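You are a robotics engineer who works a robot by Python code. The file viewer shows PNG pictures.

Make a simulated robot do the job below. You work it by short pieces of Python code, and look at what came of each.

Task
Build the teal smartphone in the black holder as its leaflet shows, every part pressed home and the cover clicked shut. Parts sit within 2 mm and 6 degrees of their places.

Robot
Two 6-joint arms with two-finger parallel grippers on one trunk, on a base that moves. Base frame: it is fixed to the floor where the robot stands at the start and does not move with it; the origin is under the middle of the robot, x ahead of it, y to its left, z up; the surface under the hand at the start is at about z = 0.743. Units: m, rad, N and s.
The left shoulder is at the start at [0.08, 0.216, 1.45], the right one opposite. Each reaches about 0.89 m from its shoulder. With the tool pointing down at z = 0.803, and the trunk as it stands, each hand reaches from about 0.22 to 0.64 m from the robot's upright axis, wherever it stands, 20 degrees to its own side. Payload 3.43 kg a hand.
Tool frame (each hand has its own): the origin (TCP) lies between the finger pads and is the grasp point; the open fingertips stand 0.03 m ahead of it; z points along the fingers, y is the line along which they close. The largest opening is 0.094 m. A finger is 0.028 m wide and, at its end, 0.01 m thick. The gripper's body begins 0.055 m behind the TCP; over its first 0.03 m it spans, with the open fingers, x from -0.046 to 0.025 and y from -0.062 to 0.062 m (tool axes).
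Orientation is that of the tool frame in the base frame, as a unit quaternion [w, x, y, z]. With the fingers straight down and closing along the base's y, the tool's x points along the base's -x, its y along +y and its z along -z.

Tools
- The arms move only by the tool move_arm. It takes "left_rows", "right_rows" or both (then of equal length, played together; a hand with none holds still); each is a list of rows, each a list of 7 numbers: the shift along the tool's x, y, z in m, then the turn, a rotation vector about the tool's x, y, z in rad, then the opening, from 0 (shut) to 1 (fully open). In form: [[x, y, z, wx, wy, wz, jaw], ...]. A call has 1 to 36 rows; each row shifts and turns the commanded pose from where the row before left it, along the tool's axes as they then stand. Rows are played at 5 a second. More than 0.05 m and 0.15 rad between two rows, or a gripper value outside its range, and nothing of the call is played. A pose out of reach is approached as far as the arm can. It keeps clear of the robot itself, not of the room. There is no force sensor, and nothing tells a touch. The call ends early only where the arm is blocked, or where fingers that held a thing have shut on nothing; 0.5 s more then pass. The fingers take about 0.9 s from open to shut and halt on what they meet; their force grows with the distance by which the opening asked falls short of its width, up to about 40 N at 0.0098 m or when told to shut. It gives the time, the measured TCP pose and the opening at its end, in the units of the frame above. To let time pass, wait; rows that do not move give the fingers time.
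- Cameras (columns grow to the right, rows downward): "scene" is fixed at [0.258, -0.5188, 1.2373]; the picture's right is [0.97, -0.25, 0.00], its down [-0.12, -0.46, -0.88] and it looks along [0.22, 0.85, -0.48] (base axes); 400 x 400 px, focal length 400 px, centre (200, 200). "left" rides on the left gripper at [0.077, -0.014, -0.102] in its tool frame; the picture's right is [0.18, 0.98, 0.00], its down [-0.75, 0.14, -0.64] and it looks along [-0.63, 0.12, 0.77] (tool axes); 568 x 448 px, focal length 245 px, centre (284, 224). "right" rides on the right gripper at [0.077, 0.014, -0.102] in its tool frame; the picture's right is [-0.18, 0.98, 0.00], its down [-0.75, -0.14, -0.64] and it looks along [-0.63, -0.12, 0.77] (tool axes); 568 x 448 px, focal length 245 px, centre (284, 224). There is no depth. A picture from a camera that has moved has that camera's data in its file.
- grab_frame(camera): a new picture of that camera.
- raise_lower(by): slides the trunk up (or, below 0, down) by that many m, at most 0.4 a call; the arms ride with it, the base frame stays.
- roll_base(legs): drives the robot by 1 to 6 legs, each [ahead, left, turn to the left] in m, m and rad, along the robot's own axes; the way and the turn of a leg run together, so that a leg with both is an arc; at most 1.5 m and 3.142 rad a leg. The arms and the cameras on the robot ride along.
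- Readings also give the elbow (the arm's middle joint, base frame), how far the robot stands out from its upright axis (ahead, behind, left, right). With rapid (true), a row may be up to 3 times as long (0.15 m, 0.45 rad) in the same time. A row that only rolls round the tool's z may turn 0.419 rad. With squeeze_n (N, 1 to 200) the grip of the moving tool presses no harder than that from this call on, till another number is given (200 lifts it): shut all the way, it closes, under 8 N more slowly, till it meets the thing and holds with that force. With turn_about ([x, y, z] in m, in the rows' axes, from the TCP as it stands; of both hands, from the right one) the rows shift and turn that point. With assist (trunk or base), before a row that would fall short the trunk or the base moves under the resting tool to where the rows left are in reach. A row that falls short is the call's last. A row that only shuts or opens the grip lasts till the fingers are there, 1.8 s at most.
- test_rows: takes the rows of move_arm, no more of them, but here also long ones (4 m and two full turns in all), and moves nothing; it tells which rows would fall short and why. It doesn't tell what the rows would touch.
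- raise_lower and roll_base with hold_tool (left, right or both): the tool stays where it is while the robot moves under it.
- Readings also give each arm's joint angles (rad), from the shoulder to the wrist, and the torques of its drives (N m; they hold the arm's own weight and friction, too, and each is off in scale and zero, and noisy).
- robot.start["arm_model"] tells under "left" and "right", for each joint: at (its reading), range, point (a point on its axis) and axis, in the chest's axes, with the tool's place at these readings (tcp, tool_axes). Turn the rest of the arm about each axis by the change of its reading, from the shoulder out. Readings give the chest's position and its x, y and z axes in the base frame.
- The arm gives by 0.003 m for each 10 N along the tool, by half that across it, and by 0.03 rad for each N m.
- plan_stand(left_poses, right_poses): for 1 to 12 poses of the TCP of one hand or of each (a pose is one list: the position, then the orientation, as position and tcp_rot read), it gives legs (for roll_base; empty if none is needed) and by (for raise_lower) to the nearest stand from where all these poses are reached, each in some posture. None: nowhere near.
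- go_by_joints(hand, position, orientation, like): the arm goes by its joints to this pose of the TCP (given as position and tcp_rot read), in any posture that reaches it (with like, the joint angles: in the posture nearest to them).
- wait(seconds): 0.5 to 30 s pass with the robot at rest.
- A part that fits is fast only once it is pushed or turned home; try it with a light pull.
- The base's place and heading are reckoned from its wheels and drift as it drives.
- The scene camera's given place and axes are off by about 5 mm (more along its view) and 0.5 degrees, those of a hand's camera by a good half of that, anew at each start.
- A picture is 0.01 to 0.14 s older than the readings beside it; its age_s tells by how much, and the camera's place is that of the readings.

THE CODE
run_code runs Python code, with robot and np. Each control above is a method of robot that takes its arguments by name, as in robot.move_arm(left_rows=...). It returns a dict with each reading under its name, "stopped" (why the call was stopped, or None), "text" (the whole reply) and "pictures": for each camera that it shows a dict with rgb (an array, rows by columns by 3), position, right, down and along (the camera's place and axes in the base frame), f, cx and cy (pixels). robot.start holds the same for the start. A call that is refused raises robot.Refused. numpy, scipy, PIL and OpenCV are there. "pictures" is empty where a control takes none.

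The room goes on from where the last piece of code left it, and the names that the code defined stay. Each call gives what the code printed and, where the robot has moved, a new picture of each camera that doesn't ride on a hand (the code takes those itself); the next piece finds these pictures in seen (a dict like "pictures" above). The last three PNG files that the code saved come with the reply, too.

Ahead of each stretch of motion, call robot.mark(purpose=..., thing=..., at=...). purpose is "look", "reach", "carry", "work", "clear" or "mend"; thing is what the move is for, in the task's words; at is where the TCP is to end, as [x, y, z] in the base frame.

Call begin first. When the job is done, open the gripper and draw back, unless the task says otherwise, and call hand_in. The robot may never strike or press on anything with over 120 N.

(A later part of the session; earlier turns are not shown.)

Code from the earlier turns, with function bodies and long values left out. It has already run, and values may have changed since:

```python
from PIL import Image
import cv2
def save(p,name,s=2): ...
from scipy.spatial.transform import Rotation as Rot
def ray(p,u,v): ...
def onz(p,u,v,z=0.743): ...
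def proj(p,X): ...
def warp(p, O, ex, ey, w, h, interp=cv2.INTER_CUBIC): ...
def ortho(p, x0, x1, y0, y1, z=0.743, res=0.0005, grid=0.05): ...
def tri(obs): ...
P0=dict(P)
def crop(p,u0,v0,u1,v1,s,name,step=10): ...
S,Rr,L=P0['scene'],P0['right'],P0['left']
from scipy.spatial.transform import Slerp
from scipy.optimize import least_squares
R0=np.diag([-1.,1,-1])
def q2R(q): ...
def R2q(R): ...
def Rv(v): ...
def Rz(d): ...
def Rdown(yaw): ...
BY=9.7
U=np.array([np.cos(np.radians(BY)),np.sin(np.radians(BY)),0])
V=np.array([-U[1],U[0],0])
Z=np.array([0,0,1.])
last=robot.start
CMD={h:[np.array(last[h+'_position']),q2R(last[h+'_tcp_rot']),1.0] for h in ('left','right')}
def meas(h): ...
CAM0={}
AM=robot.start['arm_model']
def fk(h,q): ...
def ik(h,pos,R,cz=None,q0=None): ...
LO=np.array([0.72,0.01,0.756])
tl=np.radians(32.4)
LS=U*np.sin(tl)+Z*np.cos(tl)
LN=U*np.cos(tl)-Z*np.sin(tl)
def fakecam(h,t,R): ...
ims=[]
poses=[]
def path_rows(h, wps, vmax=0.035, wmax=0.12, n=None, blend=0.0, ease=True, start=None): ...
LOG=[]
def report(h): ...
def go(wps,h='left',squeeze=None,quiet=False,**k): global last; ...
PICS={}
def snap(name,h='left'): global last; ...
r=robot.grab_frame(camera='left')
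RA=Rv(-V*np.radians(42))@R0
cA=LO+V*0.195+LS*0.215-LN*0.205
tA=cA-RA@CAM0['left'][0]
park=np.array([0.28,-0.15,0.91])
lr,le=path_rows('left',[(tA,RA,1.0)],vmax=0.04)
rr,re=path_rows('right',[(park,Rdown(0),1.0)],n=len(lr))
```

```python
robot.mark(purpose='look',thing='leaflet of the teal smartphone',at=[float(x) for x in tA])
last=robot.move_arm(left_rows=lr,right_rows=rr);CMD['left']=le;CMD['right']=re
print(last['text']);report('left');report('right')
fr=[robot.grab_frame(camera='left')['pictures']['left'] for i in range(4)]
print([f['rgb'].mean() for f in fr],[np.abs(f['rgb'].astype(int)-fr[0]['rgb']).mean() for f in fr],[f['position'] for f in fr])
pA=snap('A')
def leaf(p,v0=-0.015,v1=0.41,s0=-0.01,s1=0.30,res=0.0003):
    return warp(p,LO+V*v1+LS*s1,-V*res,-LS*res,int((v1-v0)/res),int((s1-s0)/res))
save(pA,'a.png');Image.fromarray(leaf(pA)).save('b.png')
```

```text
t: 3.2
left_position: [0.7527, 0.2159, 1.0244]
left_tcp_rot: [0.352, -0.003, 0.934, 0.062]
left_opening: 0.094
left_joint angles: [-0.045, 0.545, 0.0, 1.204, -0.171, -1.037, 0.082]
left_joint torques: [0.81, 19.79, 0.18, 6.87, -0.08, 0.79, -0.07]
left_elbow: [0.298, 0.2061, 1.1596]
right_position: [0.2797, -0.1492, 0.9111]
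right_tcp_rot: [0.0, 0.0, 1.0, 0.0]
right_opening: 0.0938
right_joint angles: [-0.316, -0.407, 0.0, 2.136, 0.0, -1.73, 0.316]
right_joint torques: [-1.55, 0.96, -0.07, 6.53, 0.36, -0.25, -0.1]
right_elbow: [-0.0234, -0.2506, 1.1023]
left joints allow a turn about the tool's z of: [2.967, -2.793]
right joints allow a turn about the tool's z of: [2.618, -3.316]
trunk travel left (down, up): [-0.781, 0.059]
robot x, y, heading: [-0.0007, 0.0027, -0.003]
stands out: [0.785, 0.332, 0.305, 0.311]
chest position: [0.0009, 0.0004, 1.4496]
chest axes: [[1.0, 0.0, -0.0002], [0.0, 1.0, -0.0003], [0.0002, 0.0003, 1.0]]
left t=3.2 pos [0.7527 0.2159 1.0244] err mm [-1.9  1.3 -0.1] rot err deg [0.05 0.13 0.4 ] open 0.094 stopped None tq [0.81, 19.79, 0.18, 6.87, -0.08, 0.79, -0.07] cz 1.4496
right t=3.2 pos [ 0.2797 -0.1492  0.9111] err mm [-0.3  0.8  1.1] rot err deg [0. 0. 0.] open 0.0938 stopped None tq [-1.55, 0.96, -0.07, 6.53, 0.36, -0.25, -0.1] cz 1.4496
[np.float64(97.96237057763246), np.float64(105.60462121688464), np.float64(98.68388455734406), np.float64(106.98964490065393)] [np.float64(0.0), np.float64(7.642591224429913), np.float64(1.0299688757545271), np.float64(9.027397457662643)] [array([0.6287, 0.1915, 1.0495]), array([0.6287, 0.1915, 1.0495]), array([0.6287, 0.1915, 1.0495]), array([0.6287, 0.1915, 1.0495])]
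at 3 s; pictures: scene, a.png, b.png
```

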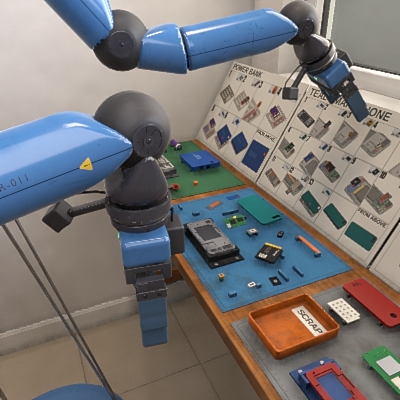

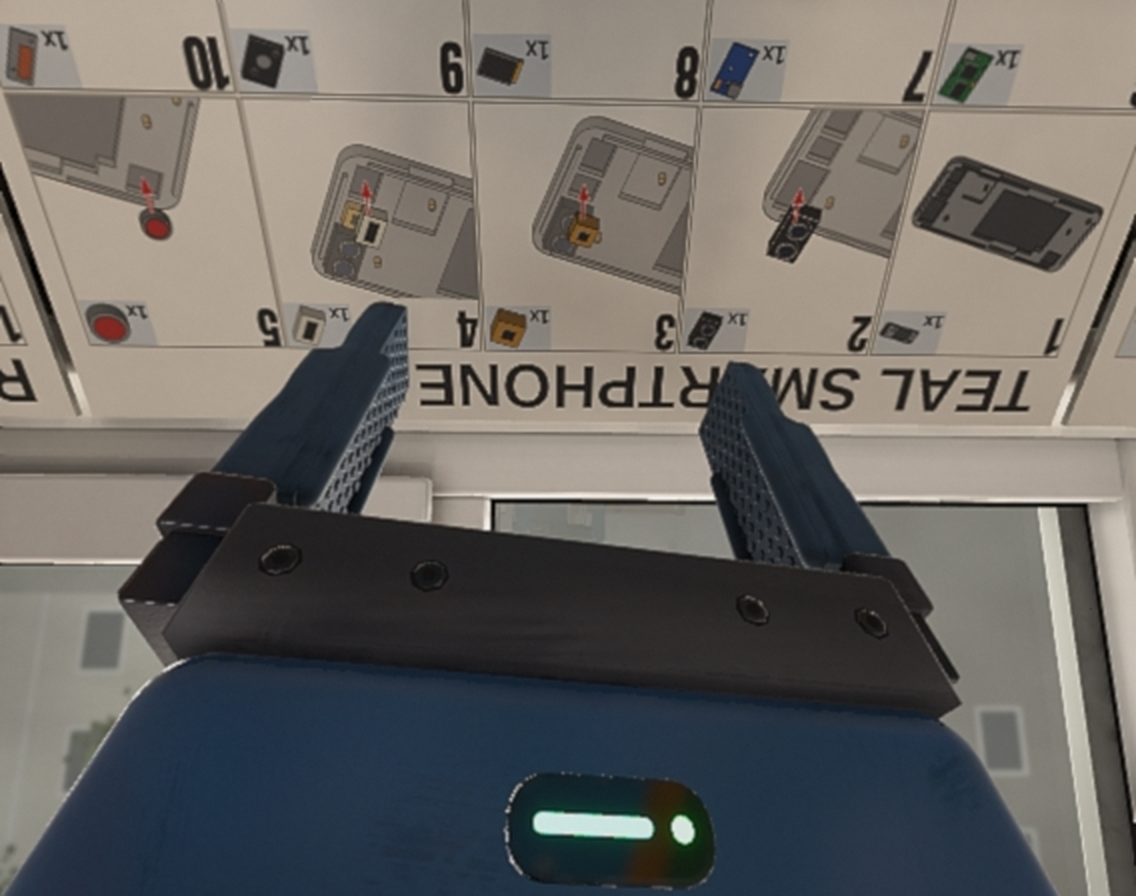

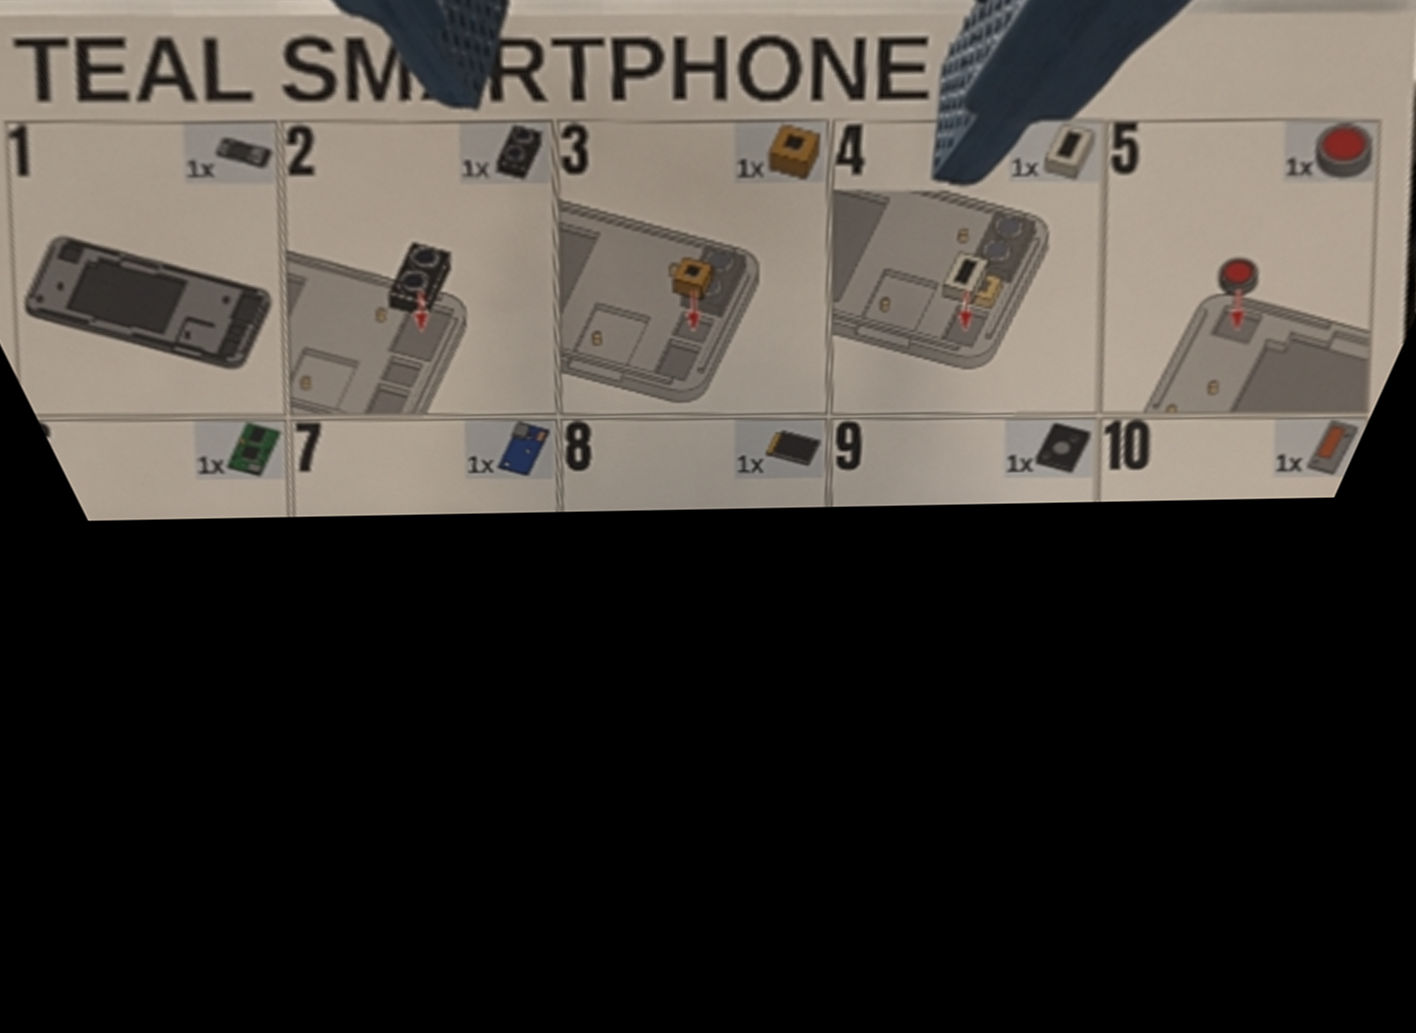

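```python
def snap(name,h='left',n=6):
    fr=[robot.grab_frame(camera=h)['pictures'][h] for i in range(n)]
    p=dict(fr[-1]);p['rgb']=np.clip(np.mean([f['rgb'].astype(float) for f in fr],0)+.5,0,255).astype(np.uint8)
    p['read']={k:v for k,v in last.items() if k not in('pictures','arm_model')}
    if h!='scene': p['cmd']=[np.copy(e) for e in CMD[h]]
    PICS[name]=p;return p
pA=snap('A');snap('S1','scene')
PICS['L0']=P0['left'];PICS['R0']=P0['right'];PICS['S0']=P0['scene']
def enh(im,lo=0.5,hi=99.5,g=1.0):
    a,b=np.percentile(im,[lo,hi]);return (np.clip((im-a)/(b-a),0,1)**g*255).astype(np.uint8)
Image.fromarray(enh(np.vstack([leaf(pA,0.16,0.335,0.175,0.265,0.00012),leaf(pA,-0.005,0.17,0.175,0.265,0.00012)]))).save('a.png')
RB=Rv(-V*np.radians(25))@R0
cB=LO+V*0.195+LS*0.128-LN*0.195;tB=cB-RB@CAM0['left'][0]
robot.mark(purpose='look',thing='leaflet of the teal smartphone',at=[float(x) for x in tB])
go([(tB,RB,1.0)])
pB=snap('B');save(pB,'b.png');Image.fromarray(enh(leaf(pB,s1=0.19,res=0.00027))).save('c.png')
```

```text
left t=4.7 pos [0.7039 0.2057 0.9103] err mm [-1.  -0.4  0.6] rot err deg [ 0.12 -0.09  0.26] open 0.094 stopped None tq [0.77, 20.71, 0.16, 6.1, -0.03, 0.51, -0.07] cz 1.4496
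at 5 s; pictures: scene, a.png, b.png, c.png
```

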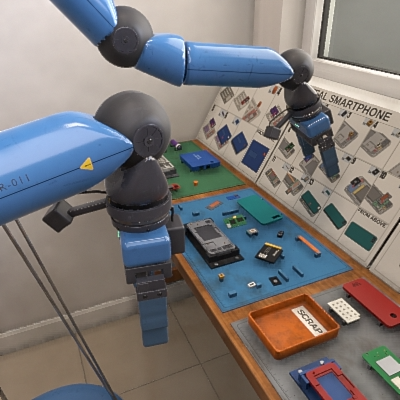

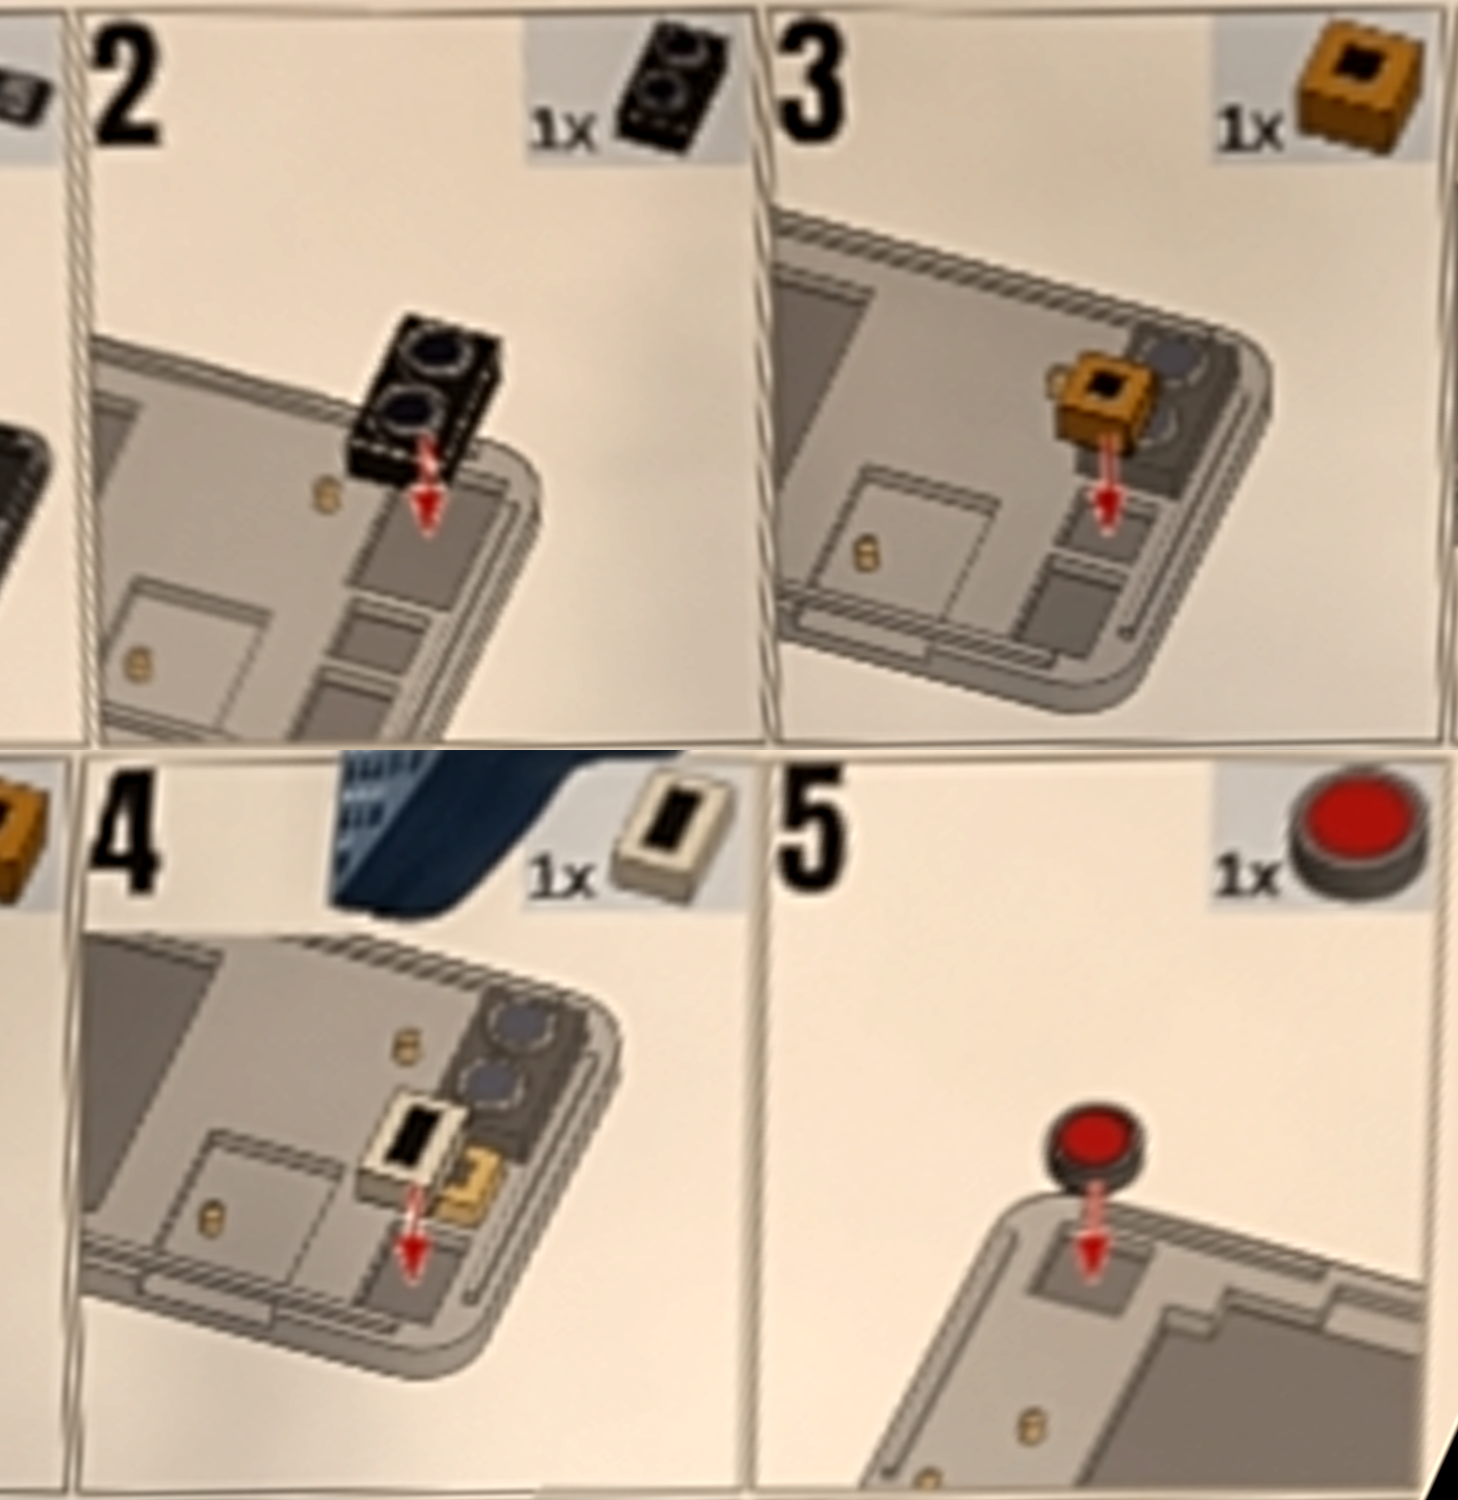

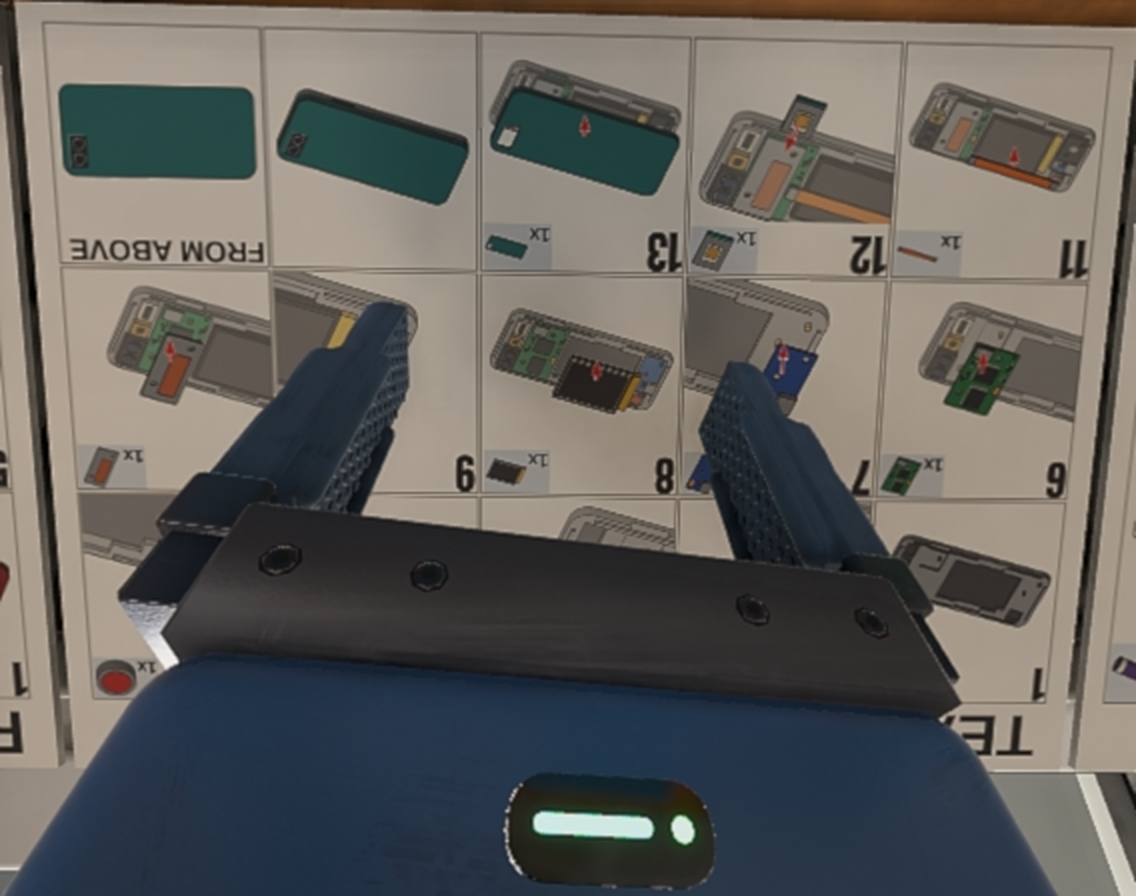

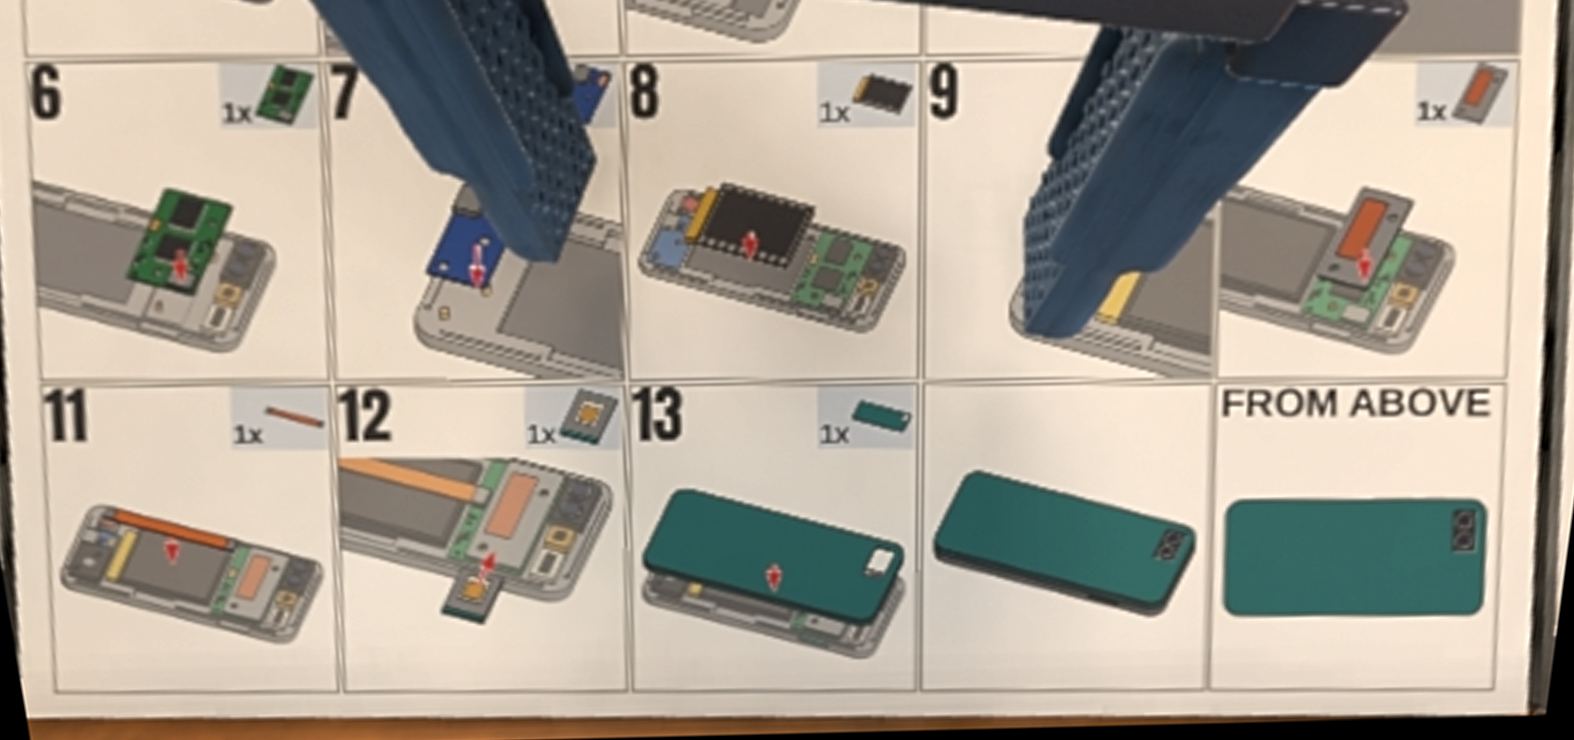

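```python
RC=Rv(-V*np.radians(25))@R0
tC=tB+np.array([-0.008,0,-0.008])
robot.mark(purpose='look',thing='leaflet of the teal smartphone',at=[float(x) for x in tC])
go([(tC,RC,0.30)])
pC=snap('C')
Image.fromarray(enh(np.vstack([leaf(pC,0.235,0.41,0.085,0.178,0.00012),leaf(pC,-0.005,0.17,0.085,0.178,0.00012)]))).save('a.png')
Image.fromarray(enh(np.vstack([leaf(pC,0.235,0.41,0.0,0.088,0.00012),np.hstack([leaf(pB,0.155,0.2425,0.085,0.175,0.00012),leaf(pB,0.155,0.2425,0.0,0.09,0.00012)[:749]])]))).save('b.png')
save(pC,'c.png')
```

```text
left t=5.8 pos [0.6968 0.2072 0.9018] err mm [-0.1  1.1  0.1] rot err deg [0.01 0.02 0.24] open 0.0282 stopped None tq [0.12, 19.71, 0.24, 6.41, -0.12, 0.51, 0.01] cz 1.4496
at 6 s; pictures: scene, a.png, b.png, c.png
```

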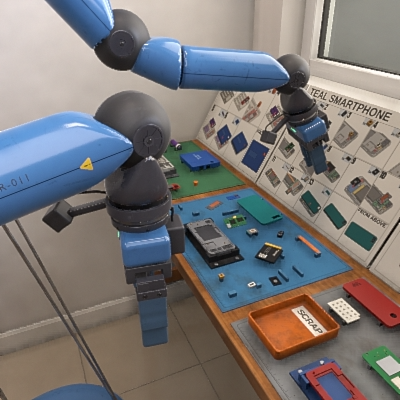

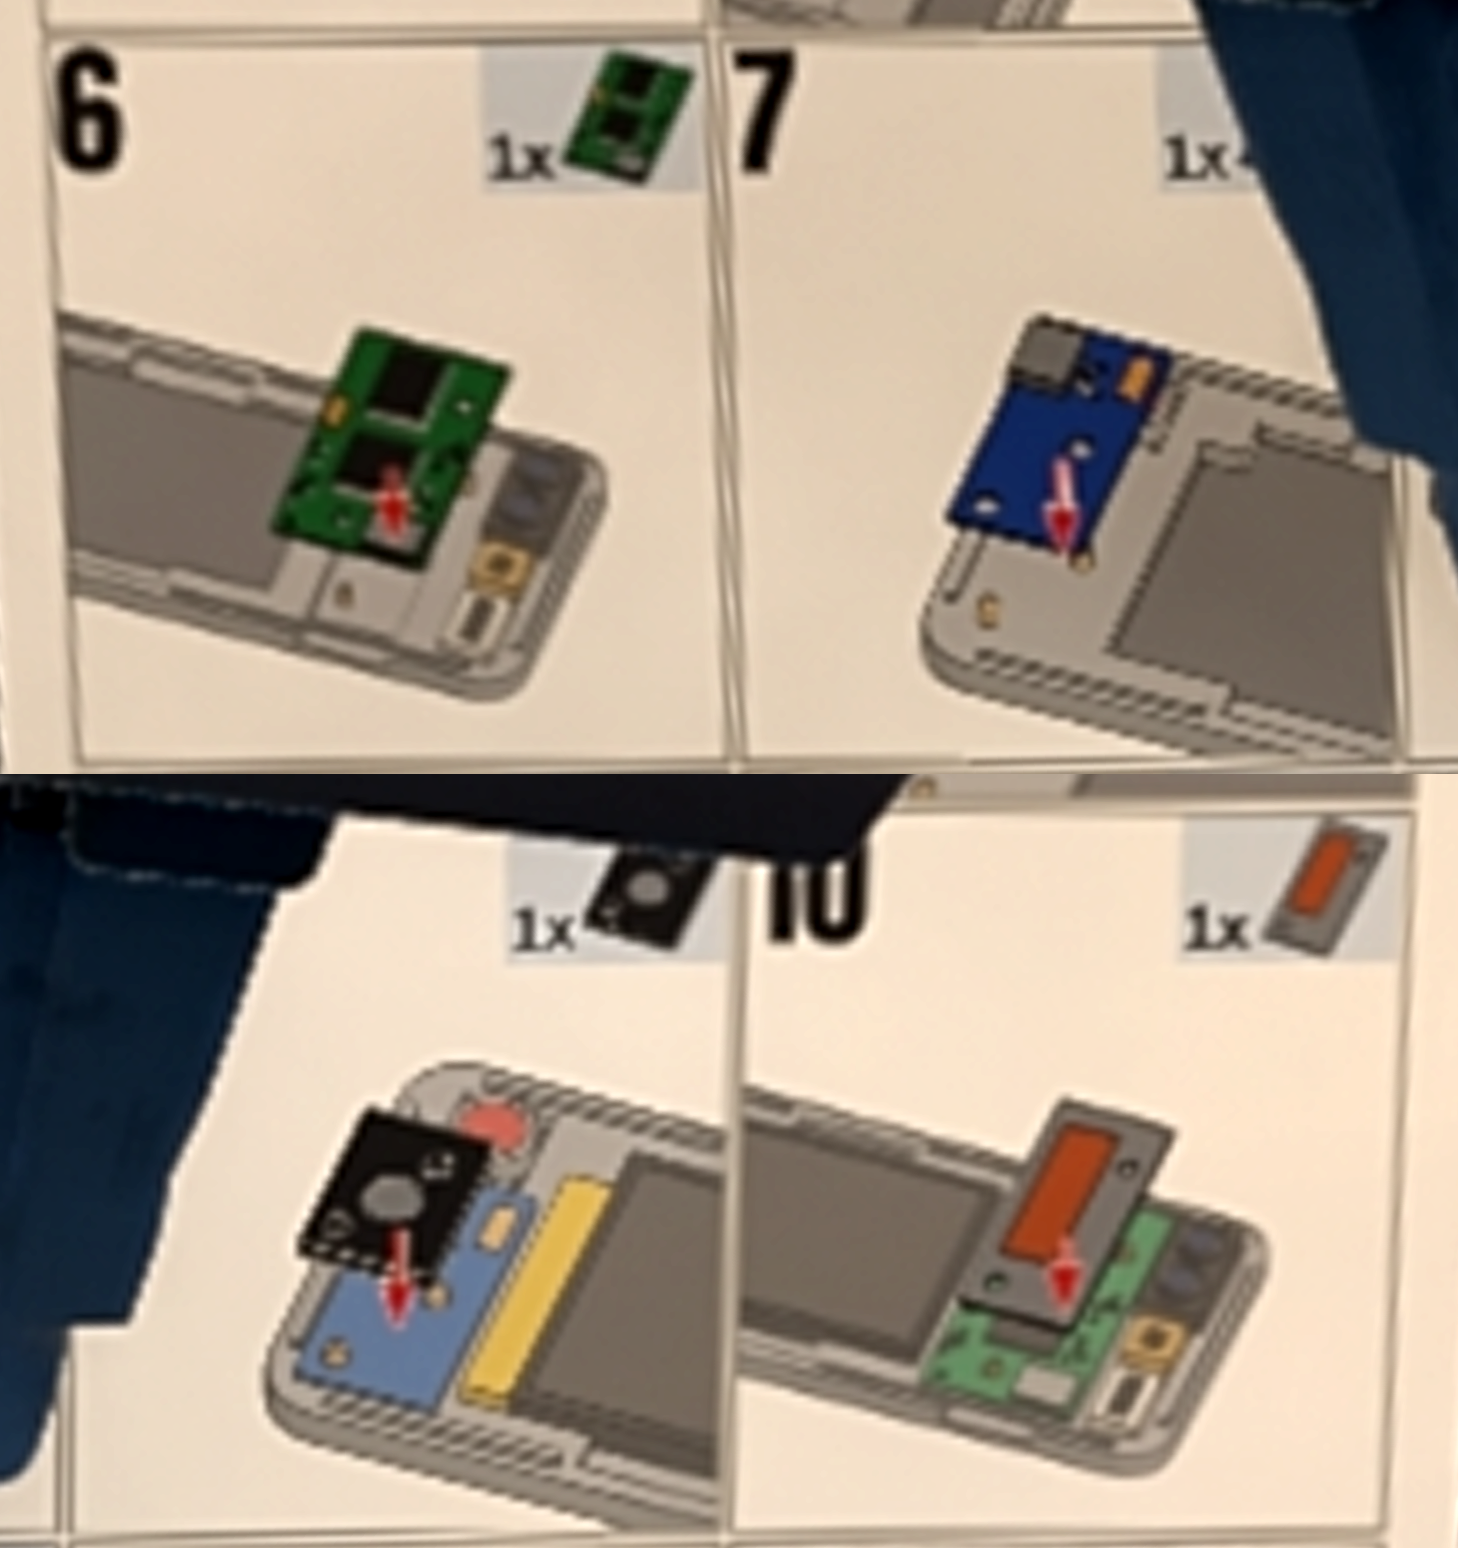

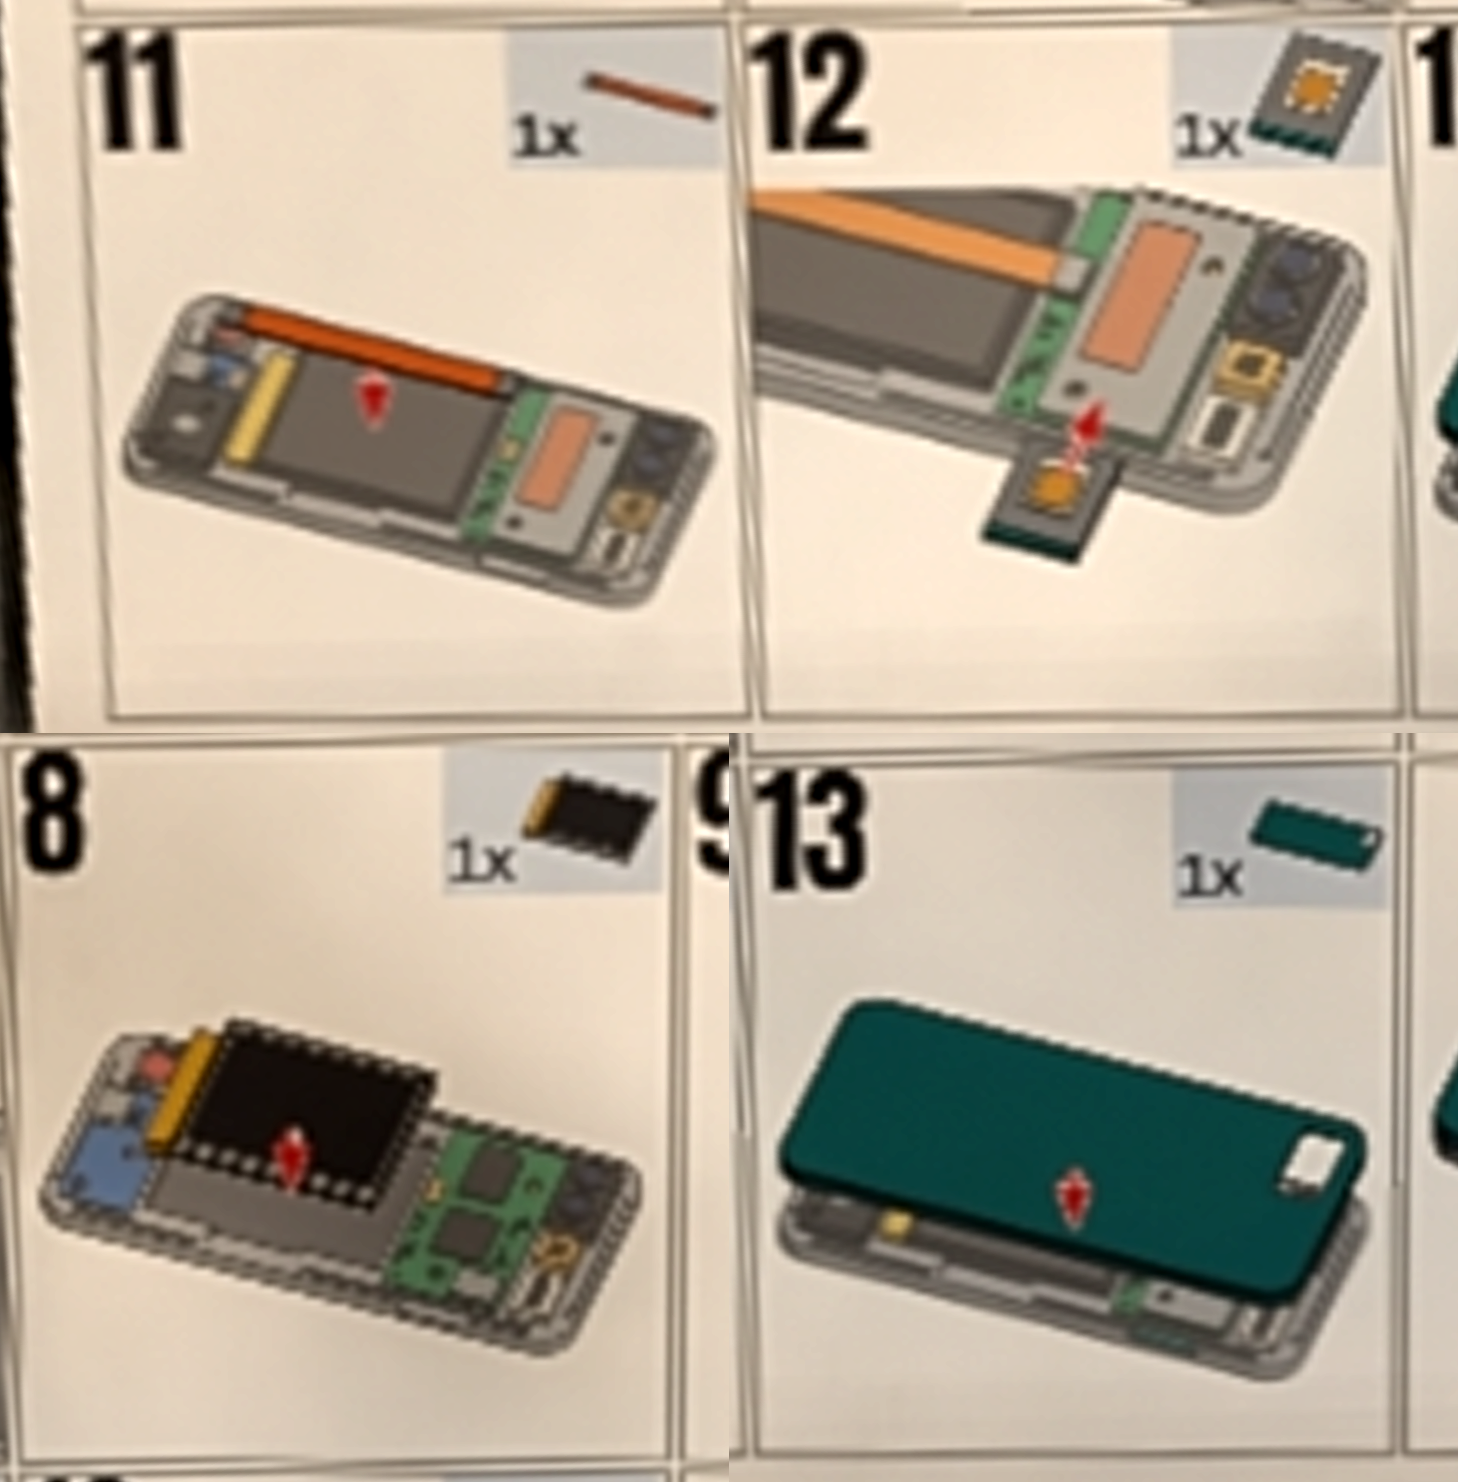

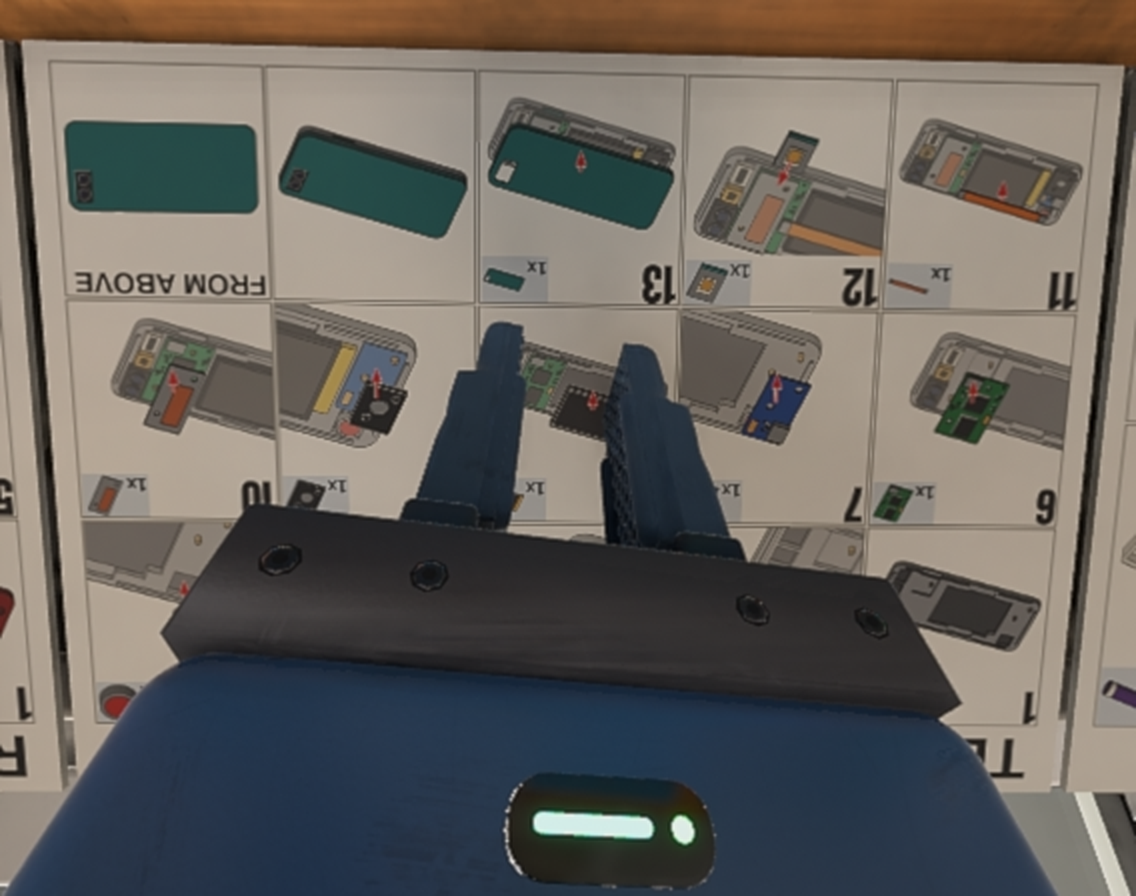

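```python
tD=np.array([0.465,0.185,0.91]);RD=Rdown(BY)
robot.mark(purpose='look',thing='phone frame in the black holder and its parts',at=[0.465,0.185,0.835])
Rm=Slerp([0,1],Rot.from_matrix([RC,RD]))(0.55).as_matrix()
go([(tC+(tD-tC)*0.55,Rm,0.30)]);pM=snap('M')
go([(tD,RD,0.30)]);pD0=snap('D0')
def trunk(by,**k):
    global last
    last=robot.raise_lower(by=by,**k)
    for h in CMD:
        if k.get('hold_tool') not in (h,'both'): CMD[h][0]=CMD[h][0]+[0,0,by]
    report('left')
trunk(-0.075);pD1=snap('D1');snap('S2','scene')
print(last['text'])
save(pM,'a.png');save(pD0,'b.png');save(pD1,'c.png')
```

```text
left t=7.3 pos [0.5666 0.1958 0.9073] err mm [-2.8  1.3  1. ] rot err deg [-0.19 -0.27  0.23] open 0.0282 stopped None tq [0.44, 14.92, 0.23, 6.0, 0.01, 0.11, 0.04] cz 1.4501
left t=8.4 pos [0.462  0.1839 0.9115] err mm [-3.  -1.1  1.5] rot err deg [-0.11 -0.01  0.06] open 0.0282 stopped None tq [0.06, 11.37, 0.25, 5.74, 0.0, -0.1, 0.0] cz 1.4501
left t=9.9 pos [0.4641 0.1847 0.8379] err mm [-0.9 -0.3  2.9] rot err deg [-0.11 -0.01  0.06] open 0.0282 stopped None tq [0.32, 10.93, 0.26, 5.78, -0.02, 0.05, 0.01] cz 1.3752
t: 9.9
left_position: [0.4641, 0.1847, 0.8379]
left_tcp_rot: [0.0, -0.085, 0.996, -0.001]
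left_opening: 0.0282
left_joint angles: [-0.08, 0.08, 0.0, 1.689, 0.002, -1.768, 0.251]
left_joint torques: [0.32, 10.93, 0.26, 5.78, -0.02, 0.05, 0.01]
left_elbow: [0.1452, 0.2113, 1.0161]
right_position: [0.2801, -0.1496, 0.8375]
right_tcp_rot: [0.0, 0.0, 1.0, 0.0]
right_opening: 0.0938
right_joint angles: [-0.318, -0.407, 0.0, 2.14, 0.0, -1.733, 0.318]
right_joint torques: [-1.45, 1.35, 0.2, 6.88, 0.37, -0.14, -0.12]
right_elbow: [-0.0251, -0.2527, 1.0261]
trunk travel left (down, up): [-0.706, 0.134]
robot x, y, heading: [-0.0007, 0.0027, -0.003]
stands out: [0.511, 0.332, 0.304, 0.311]
chest position: [0.0007, -0.0001, 1.3752]
chest axes: [[1.0, 0.0, -0.0002], [0.0, 1.0, 0.0], [0.0002, 0.0, 1.0]]
at 10 s; pictures: scene, a.png, b.png, c.png
```

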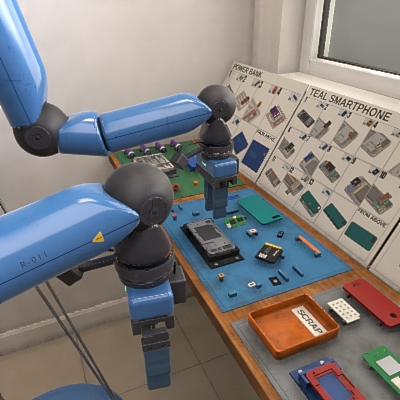

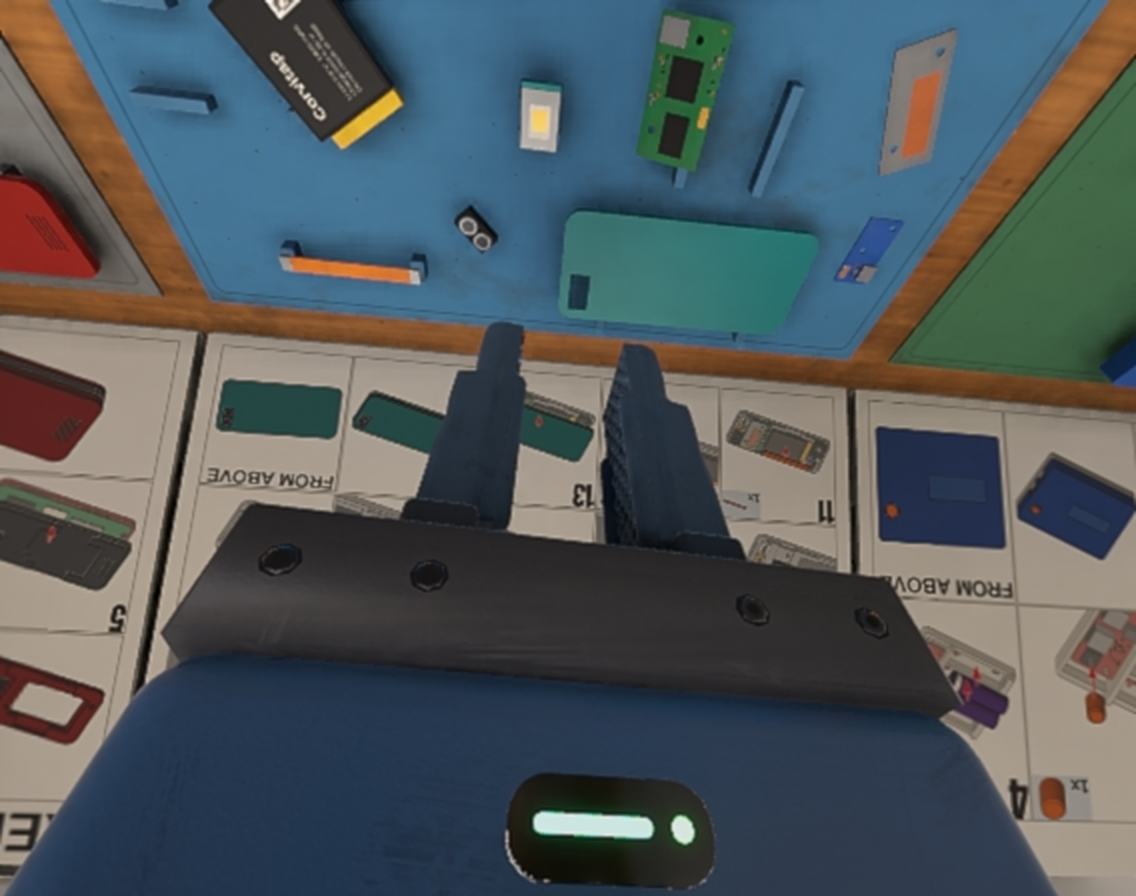

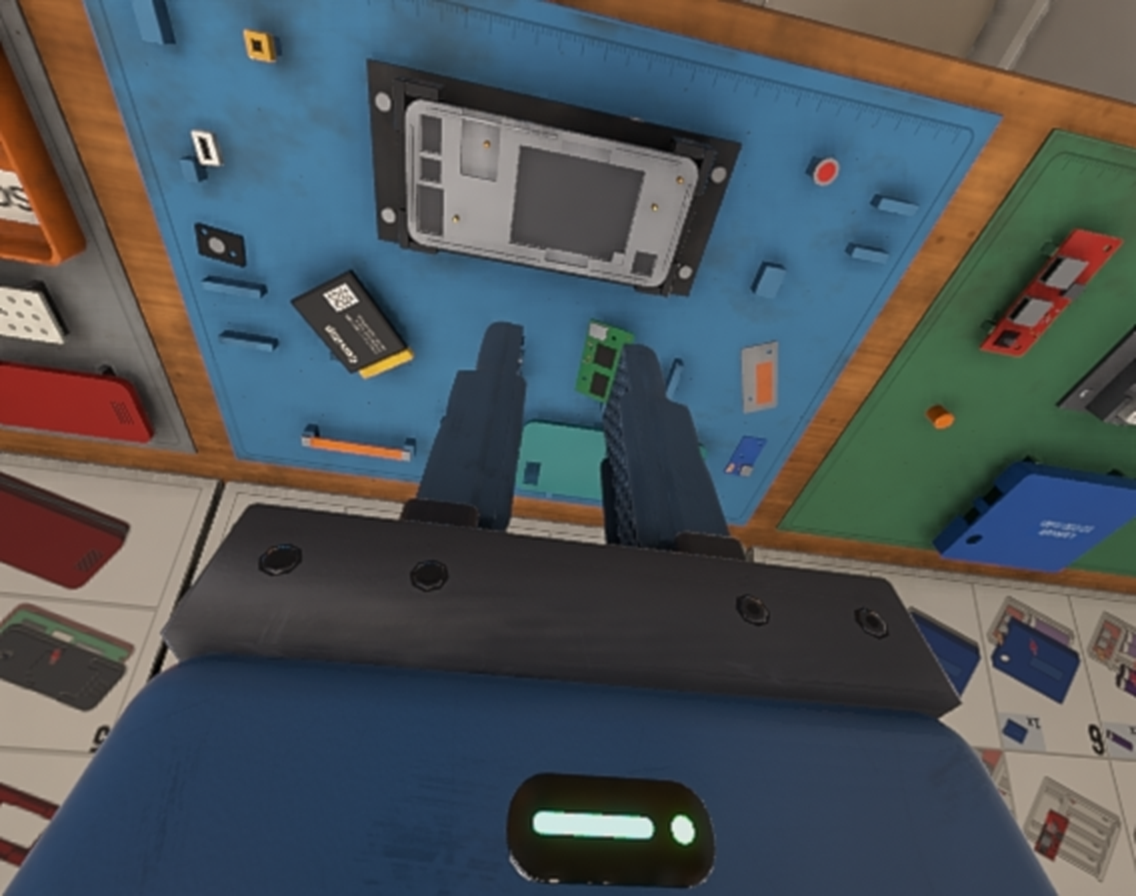

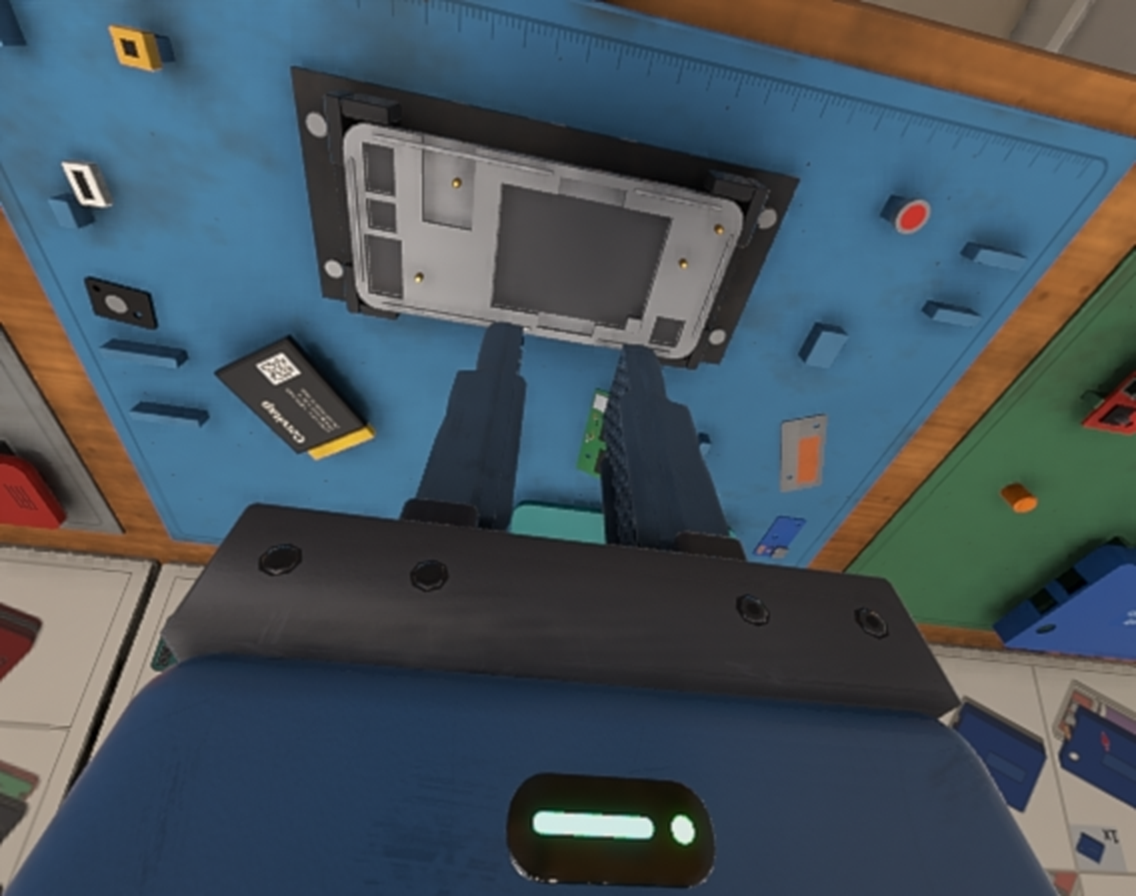

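```python
np.set_printoptions(suppress=True,precision=4,linewidth=160)
PICS['L0']['read']={k:v for k,v in robot.start.items() if k not in('pictures','arm_model')}
PICS['L0']['cmd']=[np.array(robot.start['left_position']),R0,1.0]
def camR(p): 
    M=np.stack([p['right'],p['down'],p['along']],1);u,_,vt=np.linalg.svd(M);return u@vt
for n in ['L0','A','B','C','M','D0','D1']:
    p=PICS[n];t,R,_=p['cmd'];rd=p['read'];tm=np.array(rd['left_position']);Rm=q2R(rd['left_tcp_rot'])
    tf,Rf,_=fk('left',rd['left_joint angles']);tf=tf+rd['chest position']
    Rc=camR(p)@CAM0['left'][1].T
    print(n,'cmd',R.T@(p['position']-t)*1000,'read',Rm.T@(p['position']-tm)*1000,'fk',Rf.T@(p['position']-tf)*1000,np.degrees(Rot.from_matrix(R.T@Rc).as_rotvec()).round(2),np.degrees(Rot.from_matrix(Rm.T@Rc).as_rotvec()).round(2))
crop(pD1,140,25,410,195,5,'a.png')
crop(pD1,0,0,200,240,5,'b.png')
crop(pM,200,0,490,180,5,'c.png');
```

```text
L0 cmd [  77.4  -14.1 -101.6] read [  77.4  -14.1 -101.6] fk [  77.1643  -14.2156 -101.033 ] [ 0. -0. -0.] [ 0. -0. -0.]
A cmd [  76.9988  -14.7535 -104.2026] read [  75.8333  -15.2518 -103.044 ] fk [  77.8062  -15.4489 -101.9057] [-0.36  0.24  0.06] [-0.07  0.07  0.31]
B cmd [  76.4643  -15.2427 -102.6276] read [  75.7039  -14.2371 -101.8052] fk [  76.8813  -15.6407 -101.4412] [-0.3  -0.02 -0.06] [-0.08  0.05  0.13]
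C cmd [  77.3014  -14.8003 -101.9847] read [  77.3354  -15.4069 -101.9217] fk [  78.8678  -14.7582 -101.0841] [-0.32  0.13 -0.07] [-0.21  0.09  0.14]
M cmd [  78.4064  -14.4328 -102.5371] read [  75.6566  -15.9383 -101.3462] fk [  75.7906  -15.4314 -100.577 ] [-0.04 -0.17 -0.18] [-0.2   0.08  0.09]
D0 cmd [  80.6169  -14.626  -103.5   ] read [  77.5054  -14.1751 -101.9588] fk [  77.2867  -14.7593 -100.6955] [ 0.03 -0.06  0.12] [-0.08 -0.07  0.18]
D1 cmd [  78.5974  -15.2756 -105.4   ] read [  77.6919  -15.2602 -102.4566] fk [  77.4465  -14.8608 -101.9095] [-0.01 -0.03  0.08] [-0.13 -0.04  0.14]
at 10 s; pictures: a.png, b.png, c.png
```

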